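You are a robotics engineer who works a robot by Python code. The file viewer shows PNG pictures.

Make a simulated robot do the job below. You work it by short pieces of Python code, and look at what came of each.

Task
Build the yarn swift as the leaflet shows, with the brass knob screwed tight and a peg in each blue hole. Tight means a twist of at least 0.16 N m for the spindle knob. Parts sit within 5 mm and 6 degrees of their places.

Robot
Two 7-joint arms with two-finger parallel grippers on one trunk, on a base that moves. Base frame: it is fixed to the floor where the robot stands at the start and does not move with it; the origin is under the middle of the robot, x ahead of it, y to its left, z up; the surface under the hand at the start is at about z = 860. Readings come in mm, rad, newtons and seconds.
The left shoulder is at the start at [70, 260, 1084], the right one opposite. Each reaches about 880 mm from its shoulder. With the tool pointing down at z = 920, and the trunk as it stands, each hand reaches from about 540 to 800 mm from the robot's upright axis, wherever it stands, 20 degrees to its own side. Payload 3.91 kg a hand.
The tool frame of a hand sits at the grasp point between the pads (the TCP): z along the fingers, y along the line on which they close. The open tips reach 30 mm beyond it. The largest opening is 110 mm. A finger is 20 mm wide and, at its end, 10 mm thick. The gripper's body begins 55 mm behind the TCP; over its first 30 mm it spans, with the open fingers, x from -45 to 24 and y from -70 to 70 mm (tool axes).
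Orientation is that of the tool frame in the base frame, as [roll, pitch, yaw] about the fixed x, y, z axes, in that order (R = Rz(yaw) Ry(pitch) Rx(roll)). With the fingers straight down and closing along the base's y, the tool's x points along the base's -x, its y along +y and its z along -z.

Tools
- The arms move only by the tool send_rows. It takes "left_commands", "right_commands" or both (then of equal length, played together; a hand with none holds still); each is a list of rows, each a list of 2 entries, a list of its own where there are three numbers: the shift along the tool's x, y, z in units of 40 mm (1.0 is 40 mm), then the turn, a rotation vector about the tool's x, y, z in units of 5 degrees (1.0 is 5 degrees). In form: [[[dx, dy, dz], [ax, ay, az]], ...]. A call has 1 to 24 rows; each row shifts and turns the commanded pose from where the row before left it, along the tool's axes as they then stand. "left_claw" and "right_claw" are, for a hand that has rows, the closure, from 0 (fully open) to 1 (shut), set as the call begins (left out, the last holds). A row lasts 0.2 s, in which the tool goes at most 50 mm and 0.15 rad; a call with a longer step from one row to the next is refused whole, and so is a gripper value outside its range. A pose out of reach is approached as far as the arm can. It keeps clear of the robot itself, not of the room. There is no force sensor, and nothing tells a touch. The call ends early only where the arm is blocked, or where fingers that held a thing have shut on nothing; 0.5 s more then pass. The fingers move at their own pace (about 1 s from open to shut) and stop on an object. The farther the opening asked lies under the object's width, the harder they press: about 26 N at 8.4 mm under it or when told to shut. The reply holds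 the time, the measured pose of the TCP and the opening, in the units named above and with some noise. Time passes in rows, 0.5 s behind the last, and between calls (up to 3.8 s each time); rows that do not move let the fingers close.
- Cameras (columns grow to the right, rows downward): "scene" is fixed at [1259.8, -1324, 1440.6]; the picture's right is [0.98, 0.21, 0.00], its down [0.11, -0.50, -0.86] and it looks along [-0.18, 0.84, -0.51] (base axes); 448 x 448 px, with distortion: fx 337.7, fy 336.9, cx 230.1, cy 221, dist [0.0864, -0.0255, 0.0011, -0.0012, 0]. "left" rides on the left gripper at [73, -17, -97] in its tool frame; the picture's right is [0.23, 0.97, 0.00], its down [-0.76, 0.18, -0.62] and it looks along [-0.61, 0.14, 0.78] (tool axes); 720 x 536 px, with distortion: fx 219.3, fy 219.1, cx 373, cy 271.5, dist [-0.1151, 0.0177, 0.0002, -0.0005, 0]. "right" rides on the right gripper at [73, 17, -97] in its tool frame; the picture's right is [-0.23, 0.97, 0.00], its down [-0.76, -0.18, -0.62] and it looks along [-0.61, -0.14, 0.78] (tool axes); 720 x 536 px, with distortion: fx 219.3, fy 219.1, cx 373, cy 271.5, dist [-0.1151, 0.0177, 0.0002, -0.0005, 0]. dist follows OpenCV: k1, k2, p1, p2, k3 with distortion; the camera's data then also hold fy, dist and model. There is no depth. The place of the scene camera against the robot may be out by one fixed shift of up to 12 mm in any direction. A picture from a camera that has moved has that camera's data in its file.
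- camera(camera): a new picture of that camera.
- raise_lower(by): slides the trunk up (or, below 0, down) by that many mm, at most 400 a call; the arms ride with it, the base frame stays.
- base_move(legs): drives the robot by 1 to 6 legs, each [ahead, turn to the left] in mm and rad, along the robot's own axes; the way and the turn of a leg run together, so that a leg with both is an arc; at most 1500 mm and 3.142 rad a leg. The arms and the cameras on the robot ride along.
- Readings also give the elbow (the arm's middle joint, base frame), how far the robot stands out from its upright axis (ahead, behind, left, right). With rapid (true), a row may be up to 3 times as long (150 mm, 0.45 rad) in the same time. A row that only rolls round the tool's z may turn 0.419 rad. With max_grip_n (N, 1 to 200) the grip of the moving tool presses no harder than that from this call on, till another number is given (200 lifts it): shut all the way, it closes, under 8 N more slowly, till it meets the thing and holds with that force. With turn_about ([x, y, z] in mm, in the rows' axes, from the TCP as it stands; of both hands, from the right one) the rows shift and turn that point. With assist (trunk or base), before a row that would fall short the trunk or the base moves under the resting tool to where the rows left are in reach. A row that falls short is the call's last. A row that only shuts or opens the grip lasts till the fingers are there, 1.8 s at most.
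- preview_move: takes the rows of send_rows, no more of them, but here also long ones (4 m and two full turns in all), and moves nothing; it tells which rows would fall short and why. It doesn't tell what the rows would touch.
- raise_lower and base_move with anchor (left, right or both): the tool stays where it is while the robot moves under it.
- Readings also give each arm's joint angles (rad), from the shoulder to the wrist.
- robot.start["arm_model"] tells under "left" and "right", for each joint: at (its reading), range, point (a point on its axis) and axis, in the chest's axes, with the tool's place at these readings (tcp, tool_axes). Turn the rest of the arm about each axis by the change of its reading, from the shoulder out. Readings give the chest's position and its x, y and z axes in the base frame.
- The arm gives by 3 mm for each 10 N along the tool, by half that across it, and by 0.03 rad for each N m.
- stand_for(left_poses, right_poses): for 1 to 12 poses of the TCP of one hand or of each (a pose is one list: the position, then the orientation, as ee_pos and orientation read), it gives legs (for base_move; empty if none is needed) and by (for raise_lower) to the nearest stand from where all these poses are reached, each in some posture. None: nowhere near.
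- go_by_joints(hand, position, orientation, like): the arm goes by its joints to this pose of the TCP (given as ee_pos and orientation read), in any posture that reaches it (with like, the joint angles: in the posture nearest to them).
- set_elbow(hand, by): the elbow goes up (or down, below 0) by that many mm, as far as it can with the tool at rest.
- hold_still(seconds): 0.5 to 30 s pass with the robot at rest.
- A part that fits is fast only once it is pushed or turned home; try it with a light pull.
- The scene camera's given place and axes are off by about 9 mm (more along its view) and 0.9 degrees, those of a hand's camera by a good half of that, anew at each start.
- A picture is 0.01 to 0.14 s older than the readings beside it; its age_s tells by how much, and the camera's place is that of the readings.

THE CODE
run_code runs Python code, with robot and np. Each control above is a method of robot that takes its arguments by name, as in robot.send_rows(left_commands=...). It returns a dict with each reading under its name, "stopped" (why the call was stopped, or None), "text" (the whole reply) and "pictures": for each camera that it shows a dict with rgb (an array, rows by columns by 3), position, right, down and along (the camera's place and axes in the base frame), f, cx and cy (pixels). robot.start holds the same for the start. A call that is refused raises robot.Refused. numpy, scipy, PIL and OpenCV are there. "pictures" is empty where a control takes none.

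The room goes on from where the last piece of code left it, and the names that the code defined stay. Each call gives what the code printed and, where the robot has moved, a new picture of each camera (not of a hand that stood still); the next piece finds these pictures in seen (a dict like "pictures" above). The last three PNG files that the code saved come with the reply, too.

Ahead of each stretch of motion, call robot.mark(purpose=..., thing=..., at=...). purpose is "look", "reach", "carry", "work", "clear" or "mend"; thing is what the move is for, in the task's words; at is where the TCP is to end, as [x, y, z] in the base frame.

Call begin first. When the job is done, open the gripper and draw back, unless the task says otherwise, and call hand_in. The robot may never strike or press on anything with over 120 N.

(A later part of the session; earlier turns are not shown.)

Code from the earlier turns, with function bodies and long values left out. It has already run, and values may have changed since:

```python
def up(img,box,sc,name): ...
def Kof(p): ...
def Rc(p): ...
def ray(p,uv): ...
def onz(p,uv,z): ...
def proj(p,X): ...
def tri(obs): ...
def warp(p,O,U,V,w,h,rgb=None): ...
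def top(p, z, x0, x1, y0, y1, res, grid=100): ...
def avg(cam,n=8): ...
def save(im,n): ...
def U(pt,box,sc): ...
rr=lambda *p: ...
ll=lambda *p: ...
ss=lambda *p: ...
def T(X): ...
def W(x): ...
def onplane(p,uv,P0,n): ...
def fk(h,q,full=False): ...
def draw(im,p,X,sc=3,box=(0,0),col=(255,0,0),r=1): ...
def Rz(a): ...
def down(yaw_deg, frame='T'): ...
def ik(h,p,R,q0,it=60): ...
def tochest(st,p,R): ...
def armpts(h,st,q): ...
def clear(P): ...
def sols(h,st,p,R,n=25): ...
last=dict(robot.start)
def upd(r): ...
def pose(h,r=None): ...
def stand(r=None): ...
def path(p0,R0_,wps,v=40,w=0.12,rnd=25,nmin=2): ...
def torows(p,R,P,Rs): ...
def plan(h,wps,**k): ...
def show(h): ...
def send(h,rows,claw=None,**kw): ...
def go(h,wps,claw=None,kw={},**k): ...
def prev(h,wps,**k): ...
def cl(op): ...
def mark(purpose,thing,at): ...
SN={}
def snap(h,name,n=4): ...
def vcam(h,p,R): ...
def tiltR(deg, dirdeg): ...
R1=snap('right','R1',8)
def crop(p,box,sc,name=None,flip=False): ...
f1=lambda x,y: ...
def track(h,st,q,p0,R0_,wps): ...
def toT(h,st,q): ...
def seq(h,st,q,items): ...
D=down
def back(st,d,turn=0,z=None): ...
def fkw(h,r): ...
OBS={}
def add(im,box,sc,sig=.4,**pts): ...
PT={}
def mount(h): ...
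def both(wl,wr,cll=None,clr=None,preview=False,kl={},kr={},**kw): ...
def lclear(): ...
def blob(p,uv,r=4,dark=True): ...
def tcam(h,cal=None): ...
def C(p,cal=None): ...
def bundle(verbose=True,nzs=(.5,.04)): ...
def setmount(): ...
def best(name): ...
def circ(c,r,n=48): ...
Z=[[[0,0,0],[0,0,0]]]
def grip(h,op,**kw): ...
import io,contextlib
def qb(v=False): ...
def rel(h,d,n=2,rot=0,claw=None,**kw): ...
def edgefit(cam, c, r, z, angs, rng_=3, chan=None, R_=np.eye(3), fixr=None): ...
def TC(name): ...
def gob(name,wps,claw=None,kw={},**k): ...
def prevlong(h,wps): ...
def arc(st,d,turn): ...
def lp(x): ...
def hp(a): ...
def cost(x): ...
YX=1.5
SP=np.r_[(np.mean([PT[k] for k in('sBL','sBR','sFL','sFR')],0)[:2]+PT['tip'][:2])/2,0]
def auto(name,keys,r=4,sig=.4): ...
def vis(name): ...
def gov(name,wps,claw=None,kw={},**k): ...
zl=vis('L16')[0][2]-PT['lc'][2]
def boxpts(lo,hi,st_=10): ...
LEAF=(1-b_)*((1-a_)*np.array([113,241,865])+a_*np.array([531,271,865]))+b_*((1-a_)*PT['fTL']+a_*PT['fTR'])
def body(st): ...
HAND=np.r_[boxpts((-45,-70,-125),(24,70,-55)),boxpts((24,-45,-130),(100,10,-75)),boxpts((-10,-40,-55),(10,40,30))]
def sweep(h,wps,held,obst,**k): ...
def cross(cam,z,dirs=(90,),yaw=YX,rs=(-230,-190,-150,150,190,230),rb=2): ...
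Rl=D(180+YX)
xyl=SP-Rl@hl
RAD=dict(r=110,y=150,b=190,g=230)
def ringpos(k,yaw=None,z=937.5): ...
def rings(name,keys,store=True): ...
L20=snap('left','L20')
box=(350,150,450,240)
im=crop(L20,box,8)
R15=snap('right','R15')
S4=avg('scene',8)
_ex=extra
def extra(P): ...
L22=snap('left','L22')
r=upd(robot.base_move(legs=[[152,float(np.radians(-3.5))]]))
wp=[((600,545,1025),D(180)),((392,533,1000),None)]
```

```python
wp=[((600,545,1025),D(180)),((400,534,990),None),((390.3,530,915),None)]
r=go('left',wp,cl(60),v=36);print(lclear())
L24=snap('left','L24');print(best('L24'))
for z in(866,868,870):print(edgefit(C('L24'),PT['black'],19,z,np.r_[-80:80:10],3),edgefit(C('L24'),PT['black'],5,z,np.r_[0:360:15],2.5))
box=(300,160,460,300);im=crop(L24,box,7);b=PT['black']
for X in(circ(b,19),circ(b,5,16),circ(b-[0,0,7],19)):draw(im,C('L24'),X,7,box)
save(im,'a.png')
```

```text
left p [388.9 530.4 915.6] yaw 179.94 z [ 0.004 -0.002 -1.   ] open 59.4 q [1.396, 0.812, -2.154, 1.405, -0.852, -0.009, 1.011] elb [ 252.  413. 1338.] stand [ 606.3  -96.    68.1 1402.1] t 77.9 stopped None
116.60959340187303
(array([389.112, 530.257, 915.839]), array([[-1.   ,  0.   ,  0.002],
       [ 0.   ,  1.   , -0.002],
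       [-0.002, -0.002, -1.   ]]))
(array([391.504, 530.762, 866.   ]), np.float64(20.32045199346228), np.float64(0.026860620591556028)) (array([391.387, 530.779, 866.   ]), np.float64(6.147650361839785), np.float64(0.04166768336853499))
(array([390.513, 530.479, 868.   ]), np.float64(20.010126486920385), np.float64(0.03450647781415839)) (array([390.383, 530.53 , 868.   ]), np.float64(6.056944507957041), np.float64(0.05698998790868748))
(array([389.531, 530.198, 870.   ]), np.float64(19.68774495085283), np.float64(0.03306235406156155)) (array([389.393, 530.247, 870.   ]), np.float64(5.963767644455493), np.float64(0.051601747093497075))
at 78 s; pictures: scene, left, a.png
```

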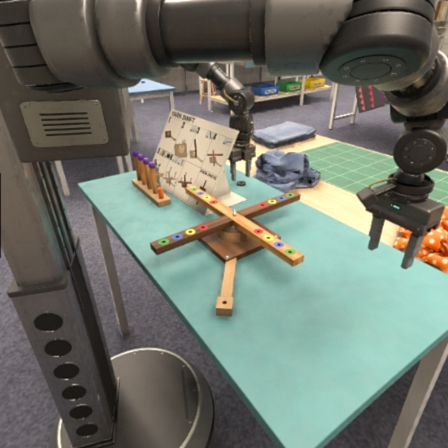

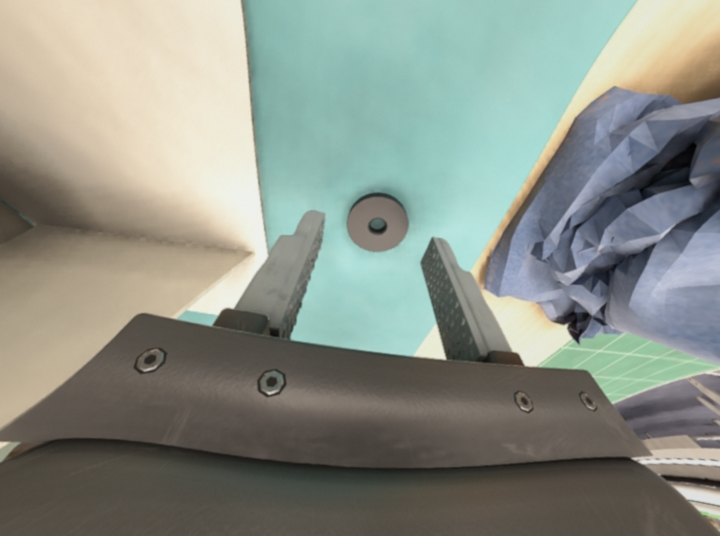

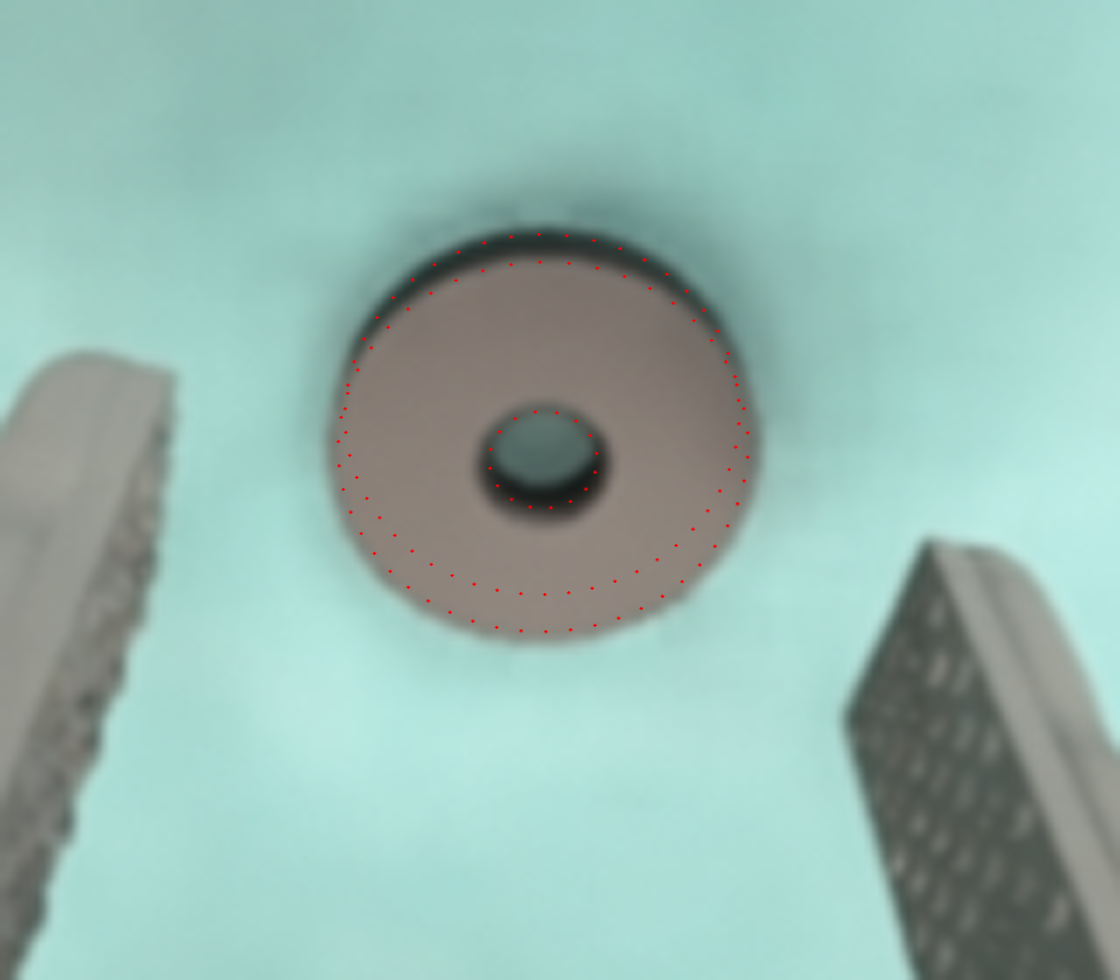

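```python
r=gob('L24',[((390.4,530.5,891.2),D(180))],v=10)
r=grip('left',0,max_grip_n=8)
L25=snap('left','L25');print(best('L25')[0]);assert 35<last['left_opening']<41
mark('carry','black washer',SP+[0,0,968])
r=rel('left',(0,0,10),3)
L26=snap('left','L26');box=(300,180,460,310)
save(np.hstack([crop(L25,box,5),crop(L26,box,5)]),'a.png')
zb=best('L25')[0][2]-868
for nm in('L25','L26'):print(edgefit(TC(nm),[0,0],6,zb,np.r_[0:360:15],2),edgefit(TC(nm),[0,0],20,zb,np.r_[130:230:8],2,fixr=20))
```

```text
left p [390.1 531.1 891.5] yaw 179.94 z [ 0.003 -0.003 -1.   ] open 59.4 q [1.339, 0.78, -2.149, 1.34, -0.813, -0.003, 0.991] elb [ 263.  411. 1319.] stand [ 606.2  -95.8   68.  1402. ] t 79.0 stopped None
left p [390.1 531.2 891.5] yaw -179.95 z [-0.004 -0.001 -1.   ] open 38.3 q [1.339, 0.778, -2.149, 1.34, -0.817, -0.01, 0.993] elb [ 263.  411. 1319.] stand [ 606.3  -95.8   68.  1402. ] t 81.0 stopped None
[389.615 531.381 892.27 ]
left p [390.9 529.3 901.3] yaw -179.95 z [-0.004 -0.001 -1.   ] open 38.3 q [1.339, 0.801, -2.094, 1.365, -0.866, -0.03, 0.981] elb [ 261.  413. 1320.] stand [ 606.5  -96.1   68.  1401.3] t 82.1 stopped None
(array([-0.157, -0.362, 24.27 ]), np.float64(6.145359088726413), np.float64(0.08133858516895565)) (array([-0.509, -0.482, 24.27 ]), 20, np.float64(0.059078576993073284))
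(array([-0.386, -0.293, 24.27 ]), np.float64(6.057926148425375), np.float64(0.06511735679923092)) (array([-0.516, -0.473, 24.27 ]), 20, np.float64(0.07811453619168063))
at 82 s; pictures: scene, left, a.png
```

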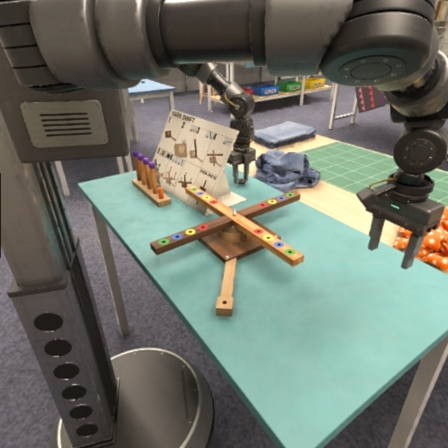

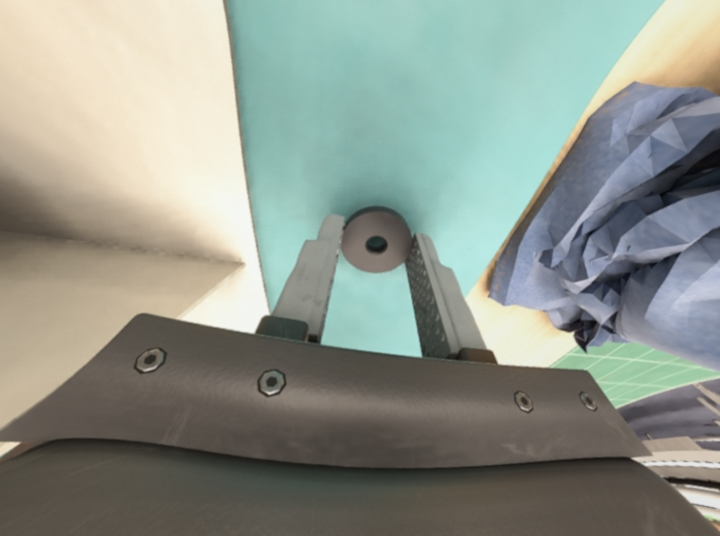

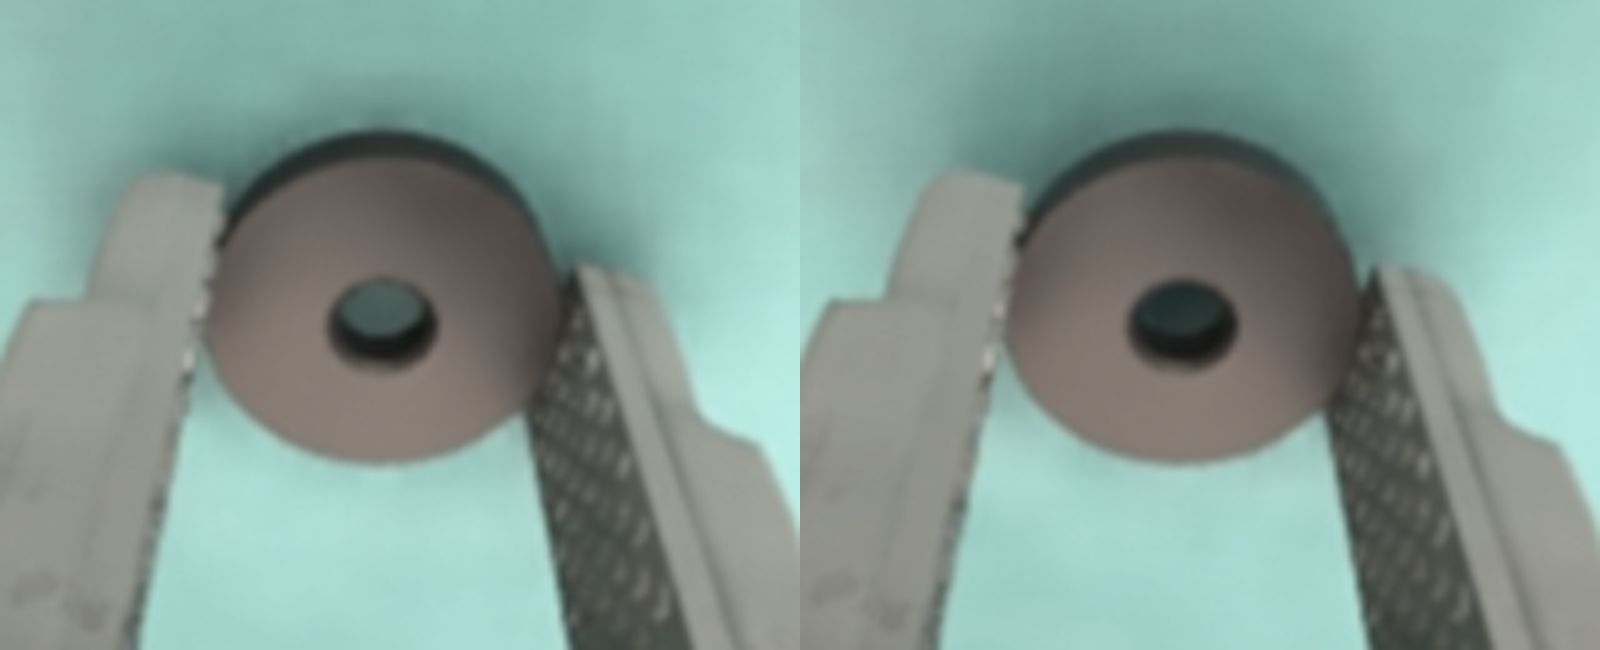

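```python
Rb=D(182);hb=np.array([-.3,-.35,0]);xyb=SP-Rb@hb
wp=[((402,540,960),None),((640,540,1020),Rb),(xyb+[0,10,1018],None),(xyb+[0,0,999],None)]
o=sweep('left',wp,[HAND],dict(leaf=LEAF),v=34,rnd=18);assert o['leaf'][0]>25 and prevlong('left',wp)
r=gob('L26',wp,v=34,rnd=18)
L27=snap('left','L27');auto('L27',['sBL','sFL','sFR']);
for k in list(PT):
    if k[0]=='a':PT[k]=ringpos(k)
o=rings('L27',['bNr','bNy','bNb','bSr','bSy','bSb']);o=rings('L22',['bNr','bSr','bSy','bSb','bWr']);auto('L22',['sBL','sFL','sBR']);o=rings('L23',['bNr','bNy','bNb','bEr','bEb'])
qb();print(xyb,vis('L27'),best('L27')[0]);print(edgefit(TC('L27'),[0,0],20,zb,np.r_[130:230:8],2,fixr=20))
```

```text
{'leaf': [35]}
every row is in reach
left p [695.6 276.8 998.1] yaw -178.23 z [-0.     0.005 -1.   ] open 38.3 q [1.485, 0.075, -2.007, 1.96, -1.192, -0.25, 2.271] elb [ 536.  414. 1357.] stand [ 606.8  -97.5   68.1 1401. ] t 86.4 stopped None
sBL [ 0.2 -1.5]  sFL [-0.6 -1.6]  sFR [-0.7 -0.7]  
bNr [693.87 386.68 937.5 ] 13.46 0.08 
bNy [692.81 426.63 937.5 ] 13.63 0.08 
bNb [691.84 466.39 937.5 ] 13.6 0.15 
bSr [698.77 167.28 937.5 ] 13.54 0.06 
bSy [699.74 127.33 937.5 ] 13.64 0.05 
bSb [700.66  87.4  937.5 ] 13.62 0.1 
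bNr [694.9  387.81 937.5 ] 13.63 0.09 
bSr [699.54 167.78 937.5 ] 13.61 0.1 
bSy [700.52 127.79 937.5 ] 13.69 0.05 
bSb [701.29  87.73 937.5 ] 13.82 0.08 
bWr [586.94 275.29 937.5 ] 13.33 0.02 
sBL [ 0.5 -0.7]  sFL [ 3.1 -0.6]  sBR [0.2 0. ]  
bNr [694.82 387.62 937.5 ] 13.51 0.04 
bNy [693.77 427.73 937.5 ] 13.6 0.05 
bNb [692.79 467.78 937.5 ] 13.57 0.03 
bEr [807.45 279.17 937.5 ] 13.18 0.05 
bEb [887.57 280.71 937.5 ] 13.12 0.11 
cost 110.45415702603626 G [  9.5  30.   23.4  46.5  25.6 -64.6] tool rms 0.43
left [-2.59 -2.51 17.68  0.48 -0.35  0.28] [0.14 0.31 0.37 0.04 0.04 0.03]
right [-5.54  0.04  4.07 -0.07  0.11  0.28] [0.12 0.3  0.39 0.05 0.03 0.03]
scene [-6.39  7.27 12.31 -0.18  0.57 -0.28] [1.54 2.34 1.37 0.13 0.09 0.09]
L11 rms 0.66 [ 0.77  0.43 -0.28 -0.01 -0.05 -0.04] [('sBL', [1.3, 0.5])]
L22 rms 1.00 [-0.38  0.02  0.13 -0.01  0.    0.01] [('sFL', [-2.6, 0.2])]

[696.937 277.797   0.   ] (array([694.738, 275.651, 998.266]), array([[-1.   , -0.03 ,  0.002],
       [-0.03 ,  1.   ,  0.005],
       [-0.002,  0.005, -1.   ]])) [695.165 275.866 998.282]
(array([-0.411, -0.442, 24.27 ]), 20, np.float64(0.07406149843486531))
at 86 s; pictures: scene, left
```

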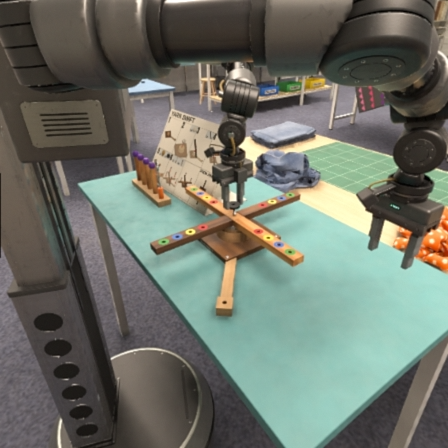

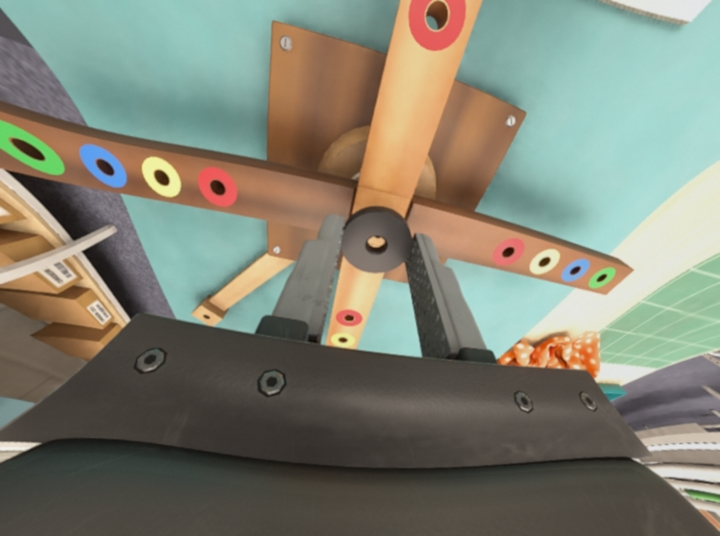

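```python
del OBS['L22','sFL']
r=gov('L27',[(xyb+[0,0,994],Rb),(xyb+[0,0,968],None)],v=6,rnd=0)
L28=snap('left','L28');o=rings('L28',['bNr','bNy','bNb','bSr','bSy']);qb();print(xyb,vis('L28'),best('L28')[0]);print(edgefit(TC('L28'),[0,0],20,zb,np.r_[130:230:8],2,fixr=20))
box=(300,180,460,310);im=crop(L28,box,7);draw(im,C('L28'),np.r_[circ(SP+[0,0,959],2.3,16),circ(SP+[0,0,945.3],20)],7,box);save(im,'a.png')
```

```text
left p [696.7 277.4 968.4] yaw -177.83 z [-0.001 -0.009 -1.   ] open 38.3 q [1.421, 0.077, -2.032, 1.876, -1.157, -0.276, 2.196] elb [ 528.  412. 1332.] stand [ 607.2  -97.6   68.1 1401.5] t 88.1 stopped None
bNr [694.16 387.41 937.38] 13.45 0.12 
bNy [693.3  427.43 937.28] 13.63 0.06 
bNb [692.35 467.47 937.17] 13.63 0.09 
bSr [699.06 168.59 937.42] 13.46 0.04 
bSy [700.04 128.8  937.37] 13.56 0.05 
cost 100.6007396856032 G [  9.5  29.7  23.4  46.6  25.6 -64.8] tool rms 0.43
left [-2.63 -2.39 17.45  0.5  -0.36  0.27] [0.14 0.3  0.36 0.04 0.04 0.03]
right [-5.54  0.18  3.84 -0.05  0.11  0.28] [0.12 0.3  0.38 0.05 0.03 0.03]
scene [-6.48  6.89 12.14 -0.17  0.57 -0.29] [1.54 2.34 1.37 0.13 0.09 0.09]
L11 rms 0.66 [ 0.81  0.44 -0.3  -0.01 -0.06 -0.04] [('sBL', [1.3, 0.5])]

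[696.937 277.797   0.   ] (array([697.476, 277.996, 968.394]), array([[-0.999, -0.038,  0.   ],
       [-0.038,  0.999, -0.007],
       [-0.   , -0.007, -1.   ]])) [697.185 277.657 968.497]
(array([-0.509, -0.338, 24.27 ]), 20, np.float64(0.07270351536023156))
at 88 s; pictures: scene, left, a.png
```

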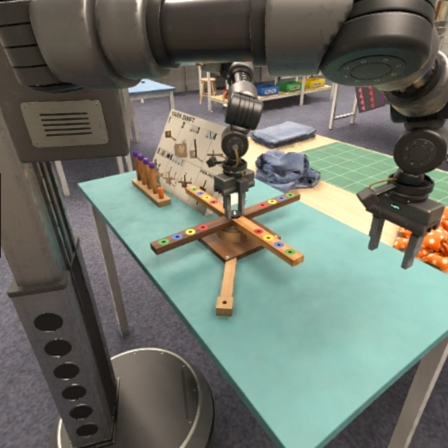

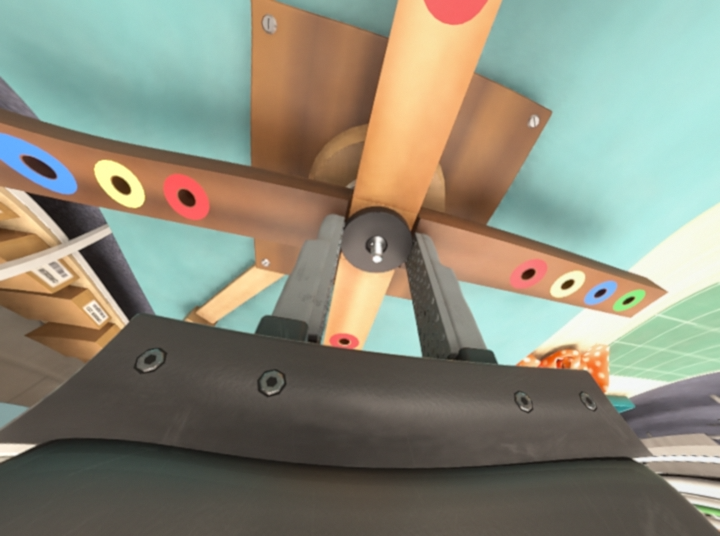

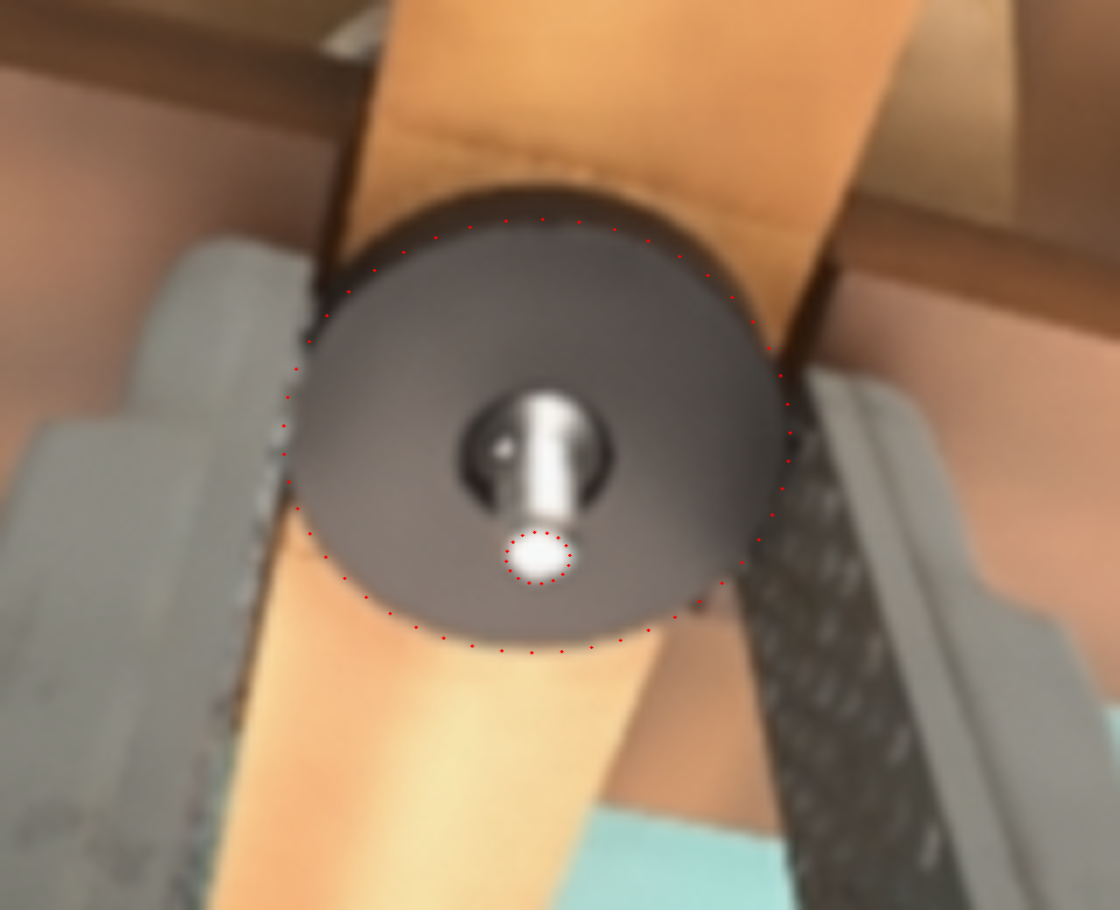

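```python
kn=PT['knob'];print(kn)
wp=[((698,282,1012),None),((640,540,1025),D(180)),((170,562,1010),None),((kn[0],kn[1],935),None)]
o=sweep('left',wp,[HAND],dict(leaf=LEAF),v=47,rnd=18)
seq('left',stand(),np.array(last['left_joint angles']),[('k',wp),('k2',[((kn[0],kn[1],895),None)])])
rows=[[[0,0,1.2/40],[0,0,0]]]+Z+plan('left',wp,v=48,rnd=18);print(len(rows))
assert o['leaf'][0]>25 and prevlong('left',wp+[((kn[0],kn[1],895),None)]) and len(rows)<=24
mark('reach','brass knob',(kn[0],kn[1],896))
r=send('left',rows,cl(56));print(lclear())
L29=snap('left','L29');print(best('L29'))
box=(320,160,440,280);crop(L29,box,8,'a.png')
```

```text
[136.898 562.792 882.876]
{'leaf': [35]}
   k 125 [ 1.42  1.05 -2.38  0.98 -0.69  0.4   0.53]
   k2 119 [ 1.27  0.98 -2.36  0.85 -0.59  0.46  0.57]
21
every row is in reach
left p [138.7 562.6 935. ] yaw 180.0 z [ 0.003  0.006 -1.   ] open 56.4 q [1.34, 1.075, -2.18, 0.948, -0.805, 0.339, 0.429] elb [ 168.  364. 1338.] stand [ 606.8  -96.6   68.1 1402.9] t 92.8 stopped None
149.0463642541476
(array([137.925, 563.007, 934.984]), array([[-1.   ,  0.   ,  0.002],
       [ 0.   ,  1.   ,  0.006],
       [-0.002,  0.006, -1.   ]]))
at 93 s; pictures: scene, left, a.png
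```

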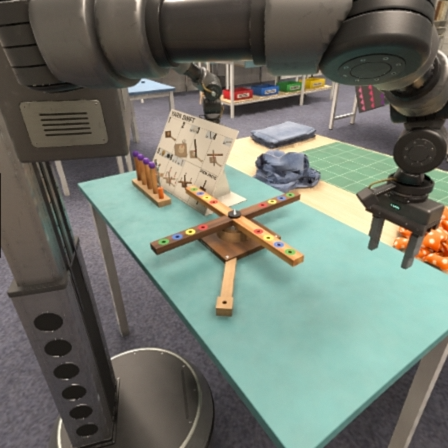

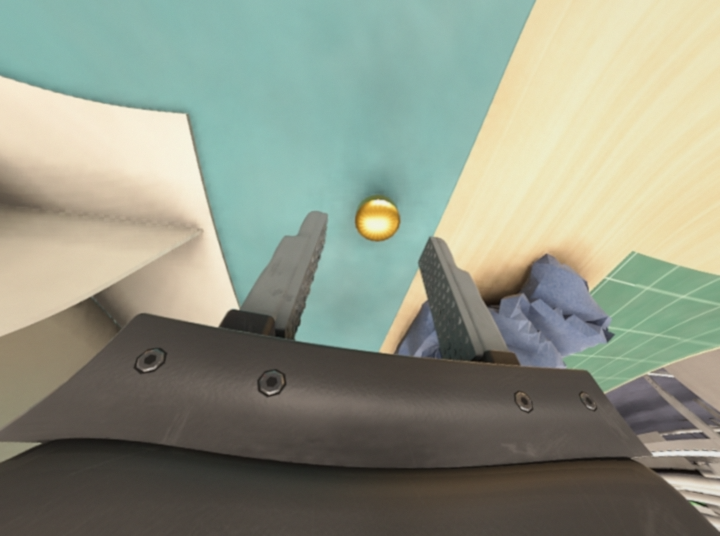

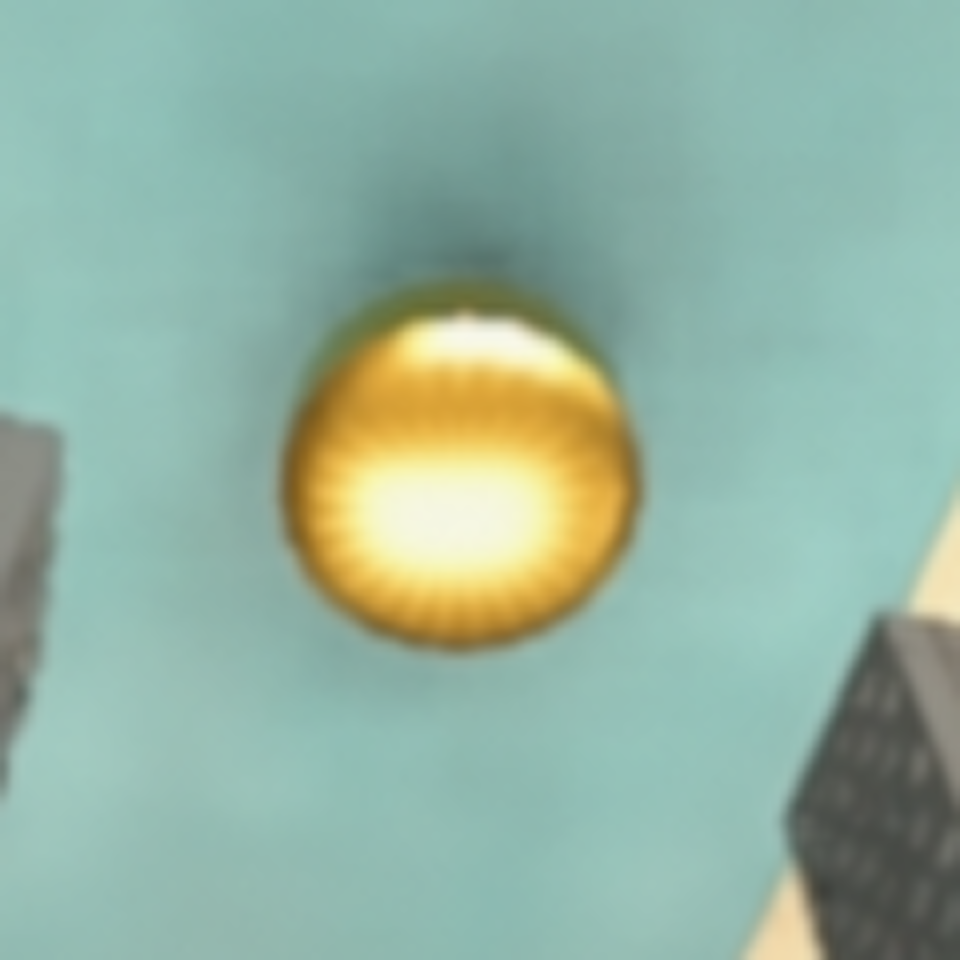

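```python
for z in(882,886,890):print(edgefit(C('L29'),kn,15,z,np.r_[-90:90:10],3))
def knobpts(c,h=26,r=15,hh=9,rb=9): return np.r_[circ(c+[0,0,h],r,30),circ(c+[0,0,h-hh],r,30),circ(c,rb,20)]
ims=[];ims2=[];kc=np.array([137.5,563.,860.3])
for nm,hw in(('L29',35),('L0',20),('L2',14),('R3',14)):
    uv=proj(C(nm),kc+[0,0,15]).round().astype(int);bx=(uv[0]-hw,uv[1]-hw,uv[0]+hw,uv[1]+hw);s_=175/hw
    im=crop(SN[nm],bx,s_);ims2.append(im.copy());draw(im,C(nm),knobpts(kc),s_,bx);ims.append(im)
save(np.vstack([np.hstack(ims),np.hstack(ims2)]),'a.png')
crop(R1,(470,125,515,170),16,'b.png',True)
```

```text
(array([137.237, 564.029, 882.   ]), np.float64(14.765629910972583), np.float64(0.0834296752620558))
(array([135.371, 563.453, 886.   ]), np.float64(14.302266503969053), np.float64(0.06303315429643774))
(array([133.635, 562.859, 890.   ]), np.float64(13.782980210142046), np.float64(0.04506982271256632))
at 93 s; pictures: a.png, b.png
```

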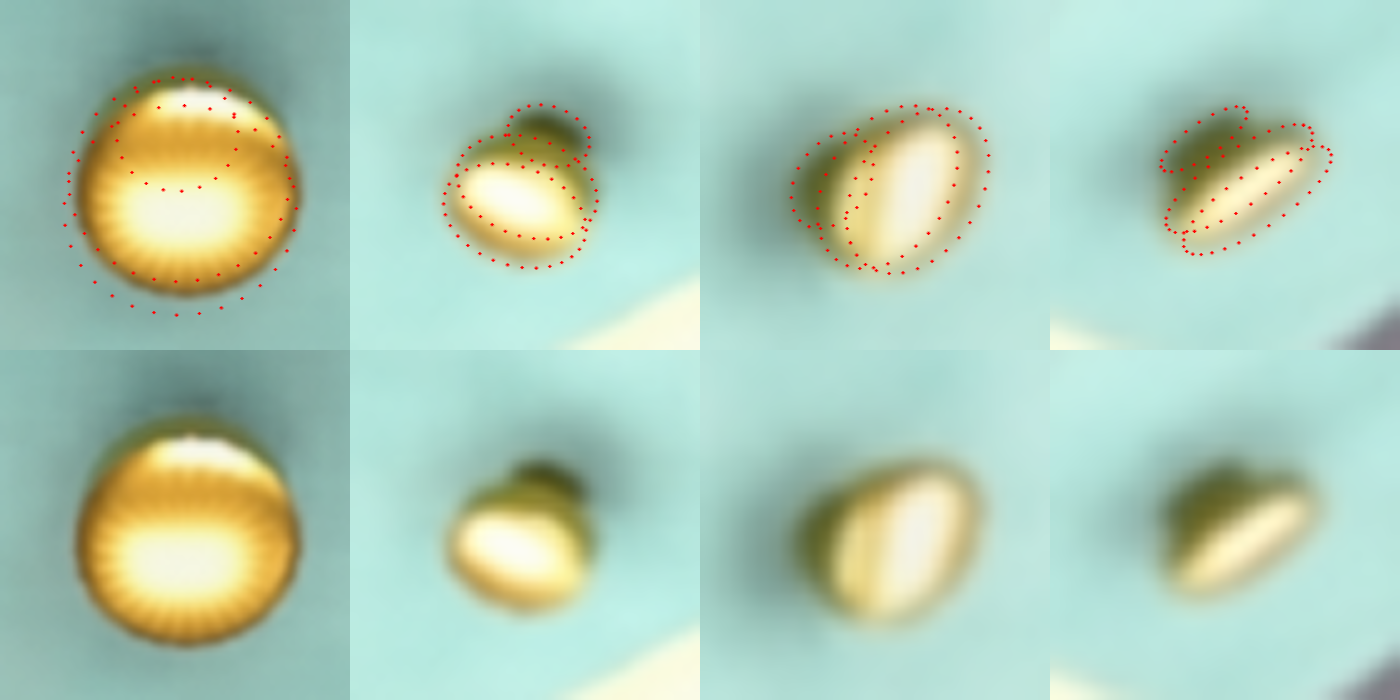

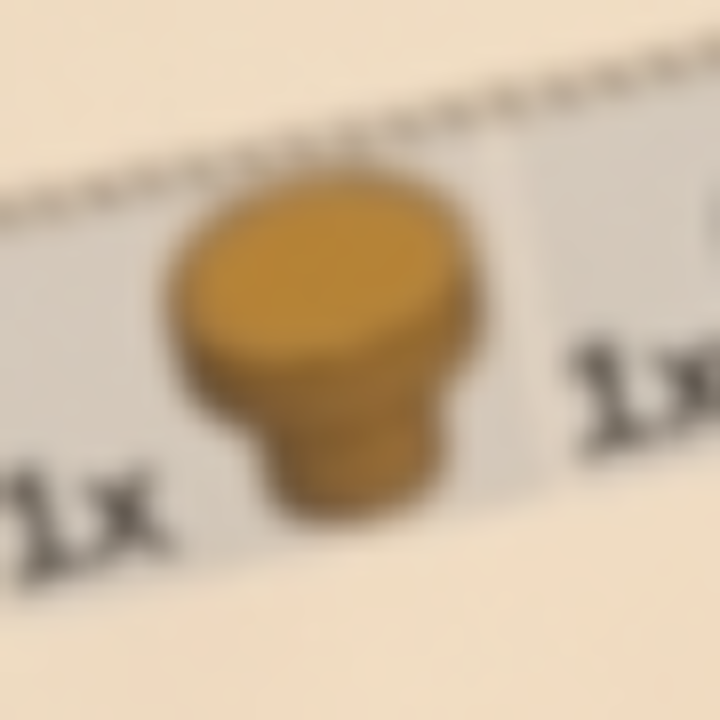

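```python
r=gob('L29',[((136.9,563.9,896),D(180))],v=12)
L30=snap('left','L30');t,R=best('L30');print(t)
for z in(881,883,885):print(edgefit(C('L29'),kn,14.7,z,np.r_[-90:90:10],3),edgefit(C('L30'),kn,14.7,z,np.r_[-80:80:10],3),edgefit(TC('L30'),[0,0],14.7,t[2]-z,np.r_[100:260:10],3),sep='\n')
crop(L30,(310,190,450,310),7,'a.png')
```

```text
left p [137.8 564.7 896. ] yaw 179.94 z [-0.002 -0.001 -1.   ] open 56.4 q [1.208, 0.99, -2.168, 0.794, -0.726, 0.412, 0.44] elb [ 193.  369. 1304.] stand [ 607.1  -96.7   68.  1402. ] t 94.2 stopped None
[137.415 564.915 896.391]
(array([137.722, 564.164, 881.   ]), np.float64(14.877454190330402), np.float64(0.06817639322356861))
(array([139.201, 564.648, 881.   ]), np.float64(15.367178038733304), np.float64(0.050971985506172324))
(array([-1.936, -0.418, 15.391]), np.float64(15.375677174298826), np.float64(0.019404594737138403))
(array([136.755, 563.876, 883.   ]), np.float64(14.663104822889377), np.float64(0.06769404598265982))
(array([137.77 , 564.341, 883.   ]), np.float64(15.112955974158641), np.float64(0.03721651150800209))
(array([-0.6  , -0.774, 13.391]), np.float64(15.042711828040066), np.float64(0.03143888716592169))
(array([135.814, 563.596, 885.   ]), np.float64(14.434441962841376), np.float64(0.08094039999321279))
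(array([136.428, 563.998, 885.   ]), np.float64(14.797281520993664), np.float64(0.03127505491695448))
(array([ 0.757, -1.129, 11.391]), np.float64(14.723860652380344), np.float64(0.029007388708386372))
at 94 s; pictures: scene, left, a.png
```

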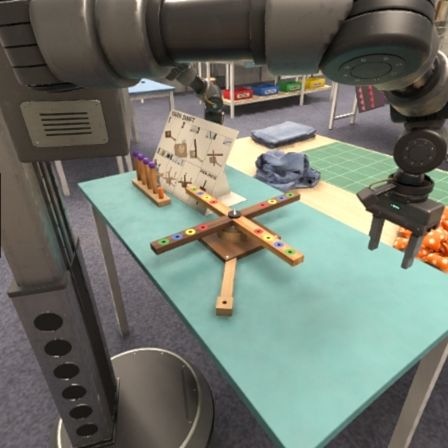

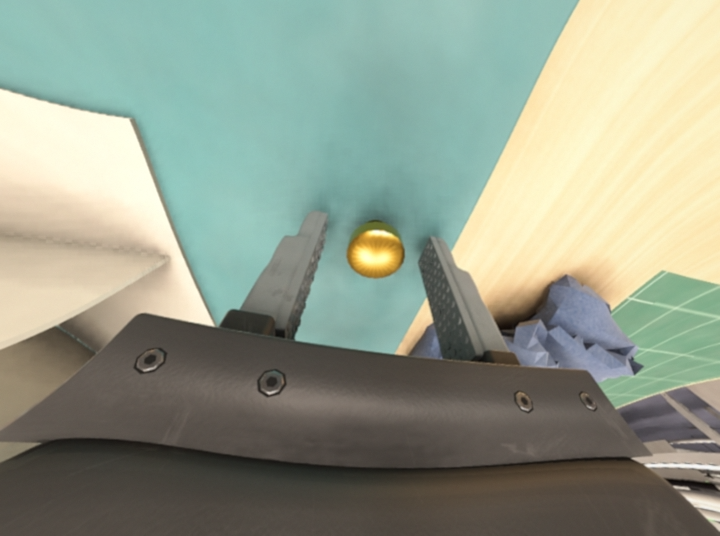

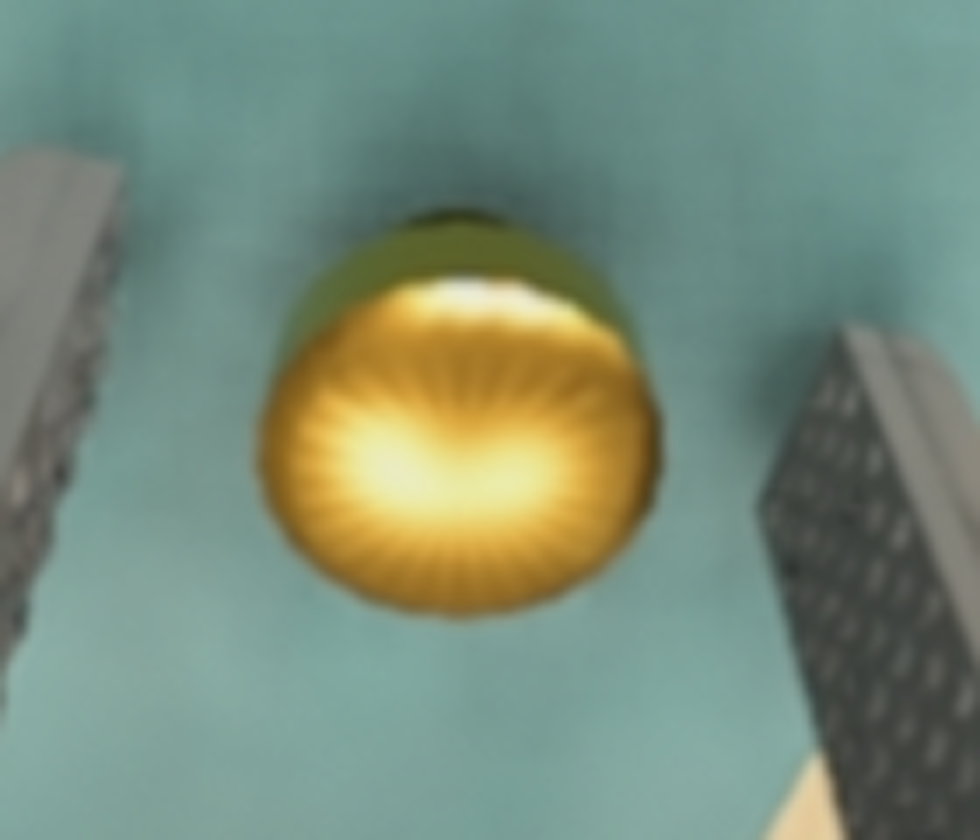

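```python
r=grip('left',0,max_grip_n=10)
L31=snap('left','L31');assert 25<last['left_opening']<31
mark('carry','brass knob',SP+[0,0,985])
r=rel('left',(0,0,10),2)
L32=snap('left','L32');box=(320,195,440,300)
save(np.hstack([crop(L31,box,6),crop(L32,box,6)]),'a.png')
for nm in('L31','L32'):print(edgefit(TC(nm),[0,0],14.8,12.3,np.r_[120:240:8],2,fixr=14.85))
```

```text
left p [136.7 565.5 896.4] yaw 179.94 z [-0.    -0.003 -1.   ] open 29.5 q [1.206, 0.984, -2.169, 0.782, -0.73, 0.422, 0.436] elb [ 190.  374. 1302.] stand [ 606.9  -97.1   68.1 1402. ] t 96.2 stopped None
left p [136.8 565.4 906.5] yaw 179.94 z [-0.002 -0.001 -1.   ] open 29.5 q [1.239, 1.011, -2.166, 0.827, -0.754, 0.396, 0.431] elb [ 180.  370. 1311.] stand [ 606.8  -97.2   68.  1401.9] t 97.0 stopped None
(array([-0.128, -0.261, 12.3  ]), 14.85, np.float64(0.07533379383128214))
(array([-0.136, -0.263, 12.3  ]), 14.85, np.float64(0.08745951554606357))
at 97 s; pictures: scene, left, a.png
```

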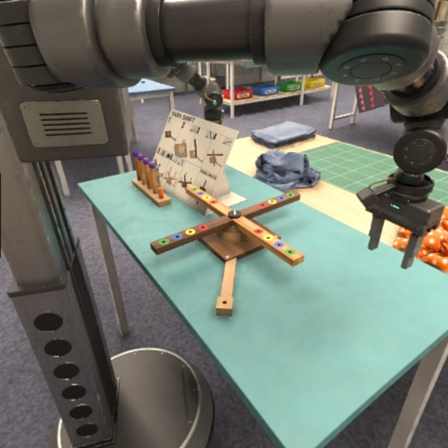

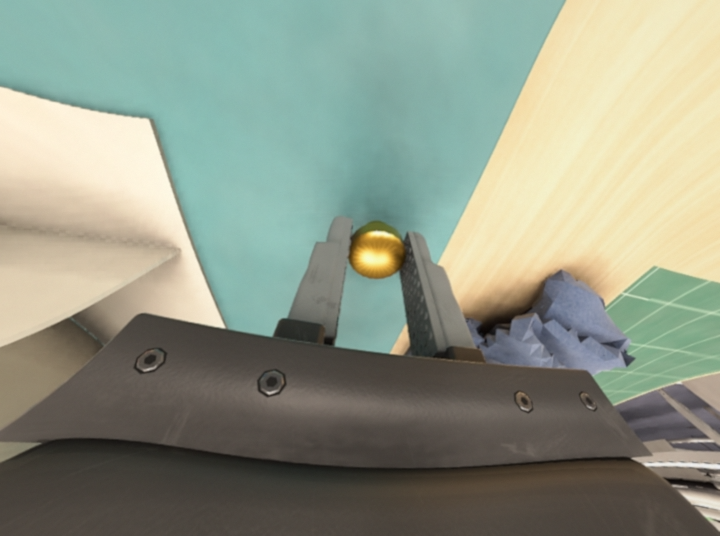

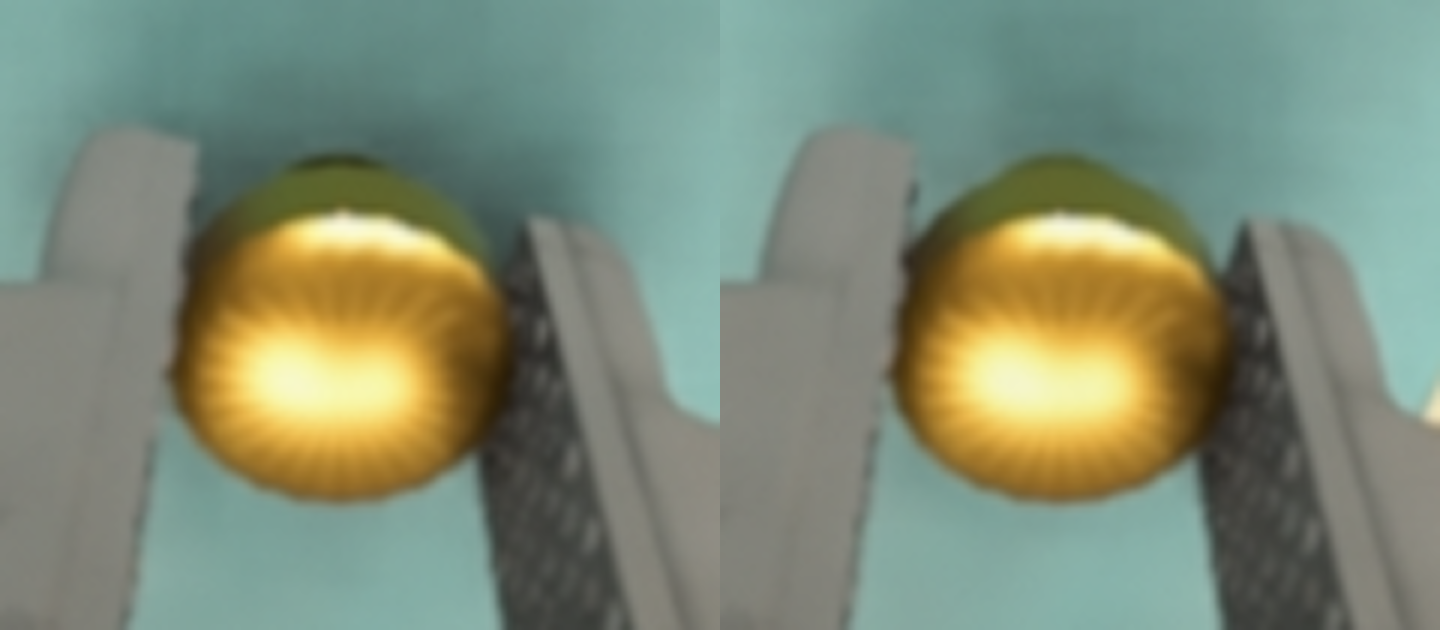

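```python
Rk=D(212);hk=np.array([0,-.15,0]);xyk=SP-Rk@hk
wp=[((160,562,960),None),((640,545,1025),D(188)),(xyk+[0,10,1022],Rk),(xyk+[0,0,1003],None)]
o=sweep('left',wp,[HAND],dict(leaf=LEAF),v=42,rnd=18);seq('left',stand(),np.array(last['left_joint angles']),[('k',wp)])
assert o['leaf'][0]>25 and prevlong('left',wp)
r=gob('L32',wp,v=42,rnd=18);print([l for l in r['text'].split('\n') if 'allow' in l])
L33=snap('left','L33');o=rings('L33',['bNr','bNy','bNb','bSr','bSy','bWr','bEr']);qb();print(xyk,vis('L33'),best('L33')[0])
print(edgefit(TC('L33'),[0,0],14.8,12.3,np.r_[120:240:8],2,fixr=14.85))
box=(310,170,450,300);im=crop(L33,box,7);draw(im,C('L33'),np.r_[circ(SP+[0,0,959],2.3,16),circ(SP+[0,0,945.3],20)],7,box);save(im,'a.png')
```

```text
{'leaf': [42]}
   k 126 [ 1.35  0.13 -1.79  1.93 -1.41 -0.3   2.75]
every row is in reach
left p [696.3 277.1 999.4] yaw -148.15 z [-0.003  0.005 -1.   ] open 29.5 q [1.463, 0.082, -1.965, 1.948, -1.239, -0.248, 2.786] elb [ 530.  416. 1346.] stand [ 607.6  -96.1   68.1 1400. ] t 101.7 stopped None
["left joints allow a turn about the tool's z of: [5.934, -0.175]"]
bNr [695.04 387.   937.43] 13.59 0.26 BAD
bNy [693.58 427.01 937.36] 13.66 0.09 
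bNb [692.65 466.77 937.28] 13.74 0.18 
bSr [699.91 169.08 937.26] 13.4 0.03 
bSy off
bWr [587.98 275.43 937.5 ] 13.21 0.02 
bEr [806.41 279.32 937.5 ] 12.56 0.33 BAD
cost 104.04754973785552 G [  9.5  29.8  23.4  46.5  25.6 -64.8] tool rms 0.43
left [-2.62 -2.4  17.43  0.5  -0.36  0.27] [0.14 0.29 0.35 0.04 0.04 0.03]
right [-5.55  0.15  3.85 -0.05  0.11  0.28] [0.12 0.28 0.37 0.05 0.03 0.03]
scene [-6.42  6.93 12.17 -0.17  0.57 -0.29] [1.54 2.33 1.37 0.13 0.09 0.09]
L11 rms 0.65 [ 0.82  0.45 -0.26 -0.01 -0.06 -0.04] [('sBL', [1.3, 0.5])]

[697.169 277.585   0.   ] (array([696.883, 276.929, 999.803]), array([[-0.848, -0.53 , -0.006],
       [-0.53 ,  0.848,  0.005],
       [ 0.002,  0.007, -1.   ]])) [696.881 277.051 999.625]
(array([-0.223, -0.228, 12.3  ]), 14.85, np.float64(0.10021502179504438))
at 102 s; pictures: scene, left, a.png
```

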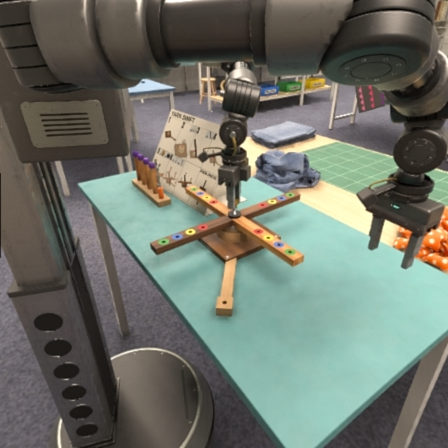

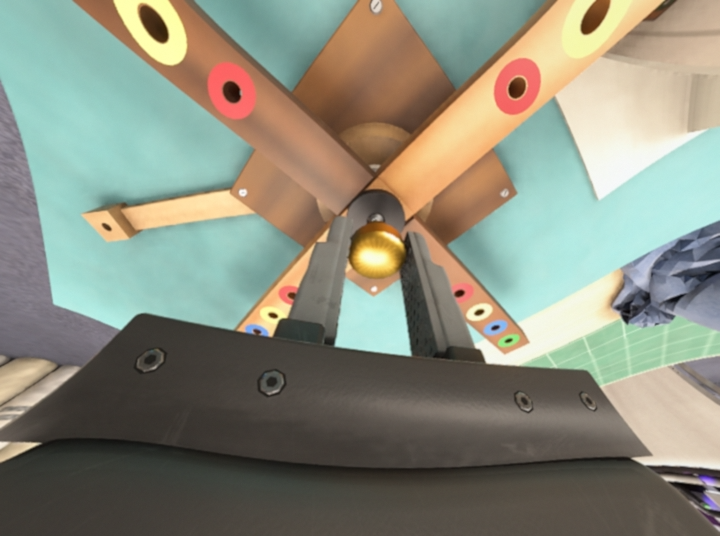

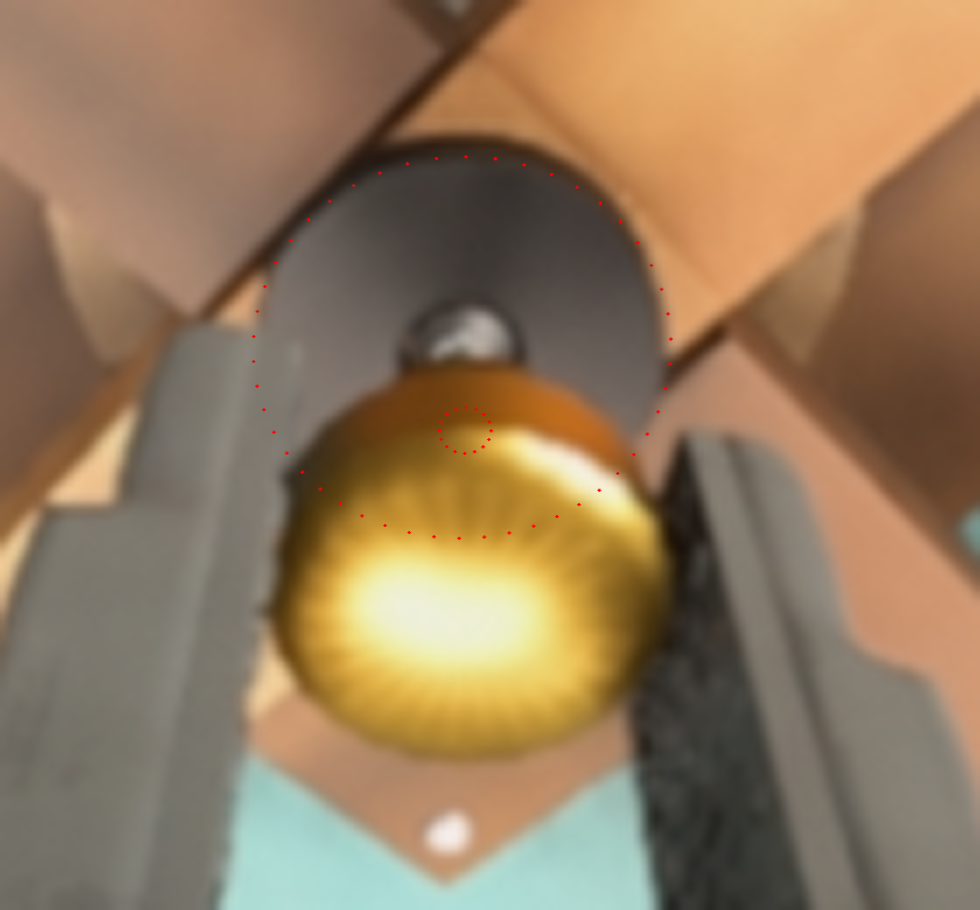

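```python
def kcheck(name,keys=('bNr','bNy','bSr','bSy','bWr','bWy','bEr','bEy')):
    p=snap('left',name)
    with contextlib.redirect_stdout(io.StringIO()): o=rings(name,keys,False)
    t,R=best(name)
    ang=[(np.degrees(np.arctan2(X[1]-SP[1],X[0]-SP[0]))+45)%90-45 for X in o.values()]
    print(name,'tcp',t.round(2),'z',R[:,2].round(4),'cross',dict(zip(o,np.round(ang,1).tolist())),'knob',edgefit(TC(name),[0,0],14.8,12.3,np.r_[120:240:8],2,fixr=14.85)[0].round(2))
    return p
r=gov('L33',[(xyk+[0,0,997],Rk),(xyk+[0,0,989],None)],v=4,rnd=0)
L34=kcheck('L34');zc=989
if best('L34')[0][2]<990:
    r=rel('left',(0,0,-5),2);zc=984;L35=kcheck('L35')
print(zc);crop(SN[list(SN)[-1]],box,7,'a.png')
```

```text
left p [697.4 277.9 988.6] yaw -148.15 z [-0.     0.001 -1.   ] open 29.5 q [1.438, 0.089, -1.972, 1.923, -1.222, -0.264, 2.754] elb [ 530.  416. 1338.] stand [ 607.9  -96.3   68.  1400. ] t 102.8 stopped None
L34 tcp [697.89 277.79 988.79] z [ 0.001 -0.    -1.   ] cross {'bNy': 1.2, 'bSr': 1.4, 'bWr': 1.3} knob [-0.17 -0.44 12.3 ]
left p [696.5 278.5 987.4] yaw -148.15 z [ 0.001  0.002 -1.   ] open 29.5 q [1.433, 0.089, -1.976, 1.918, -1.218, -0.272, 2.749] elb [ 525.  415. 1340.] stand [ 607.7  -96.2   68.1 1400.2] t 103.4 stopped None
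L35 tcp [697.75 277.74 987.07] z [ 0.003  0.001 -1.   ] cross {'bNr': 0.6, 'bNy': 0.8, 'bSr': 2.0, 'bWr': 1.7, 'bEr': 0.4} knob [ 0.31 -0.82 12.3 ]
984
at 103 s; pictures: scene, left, a.png
```

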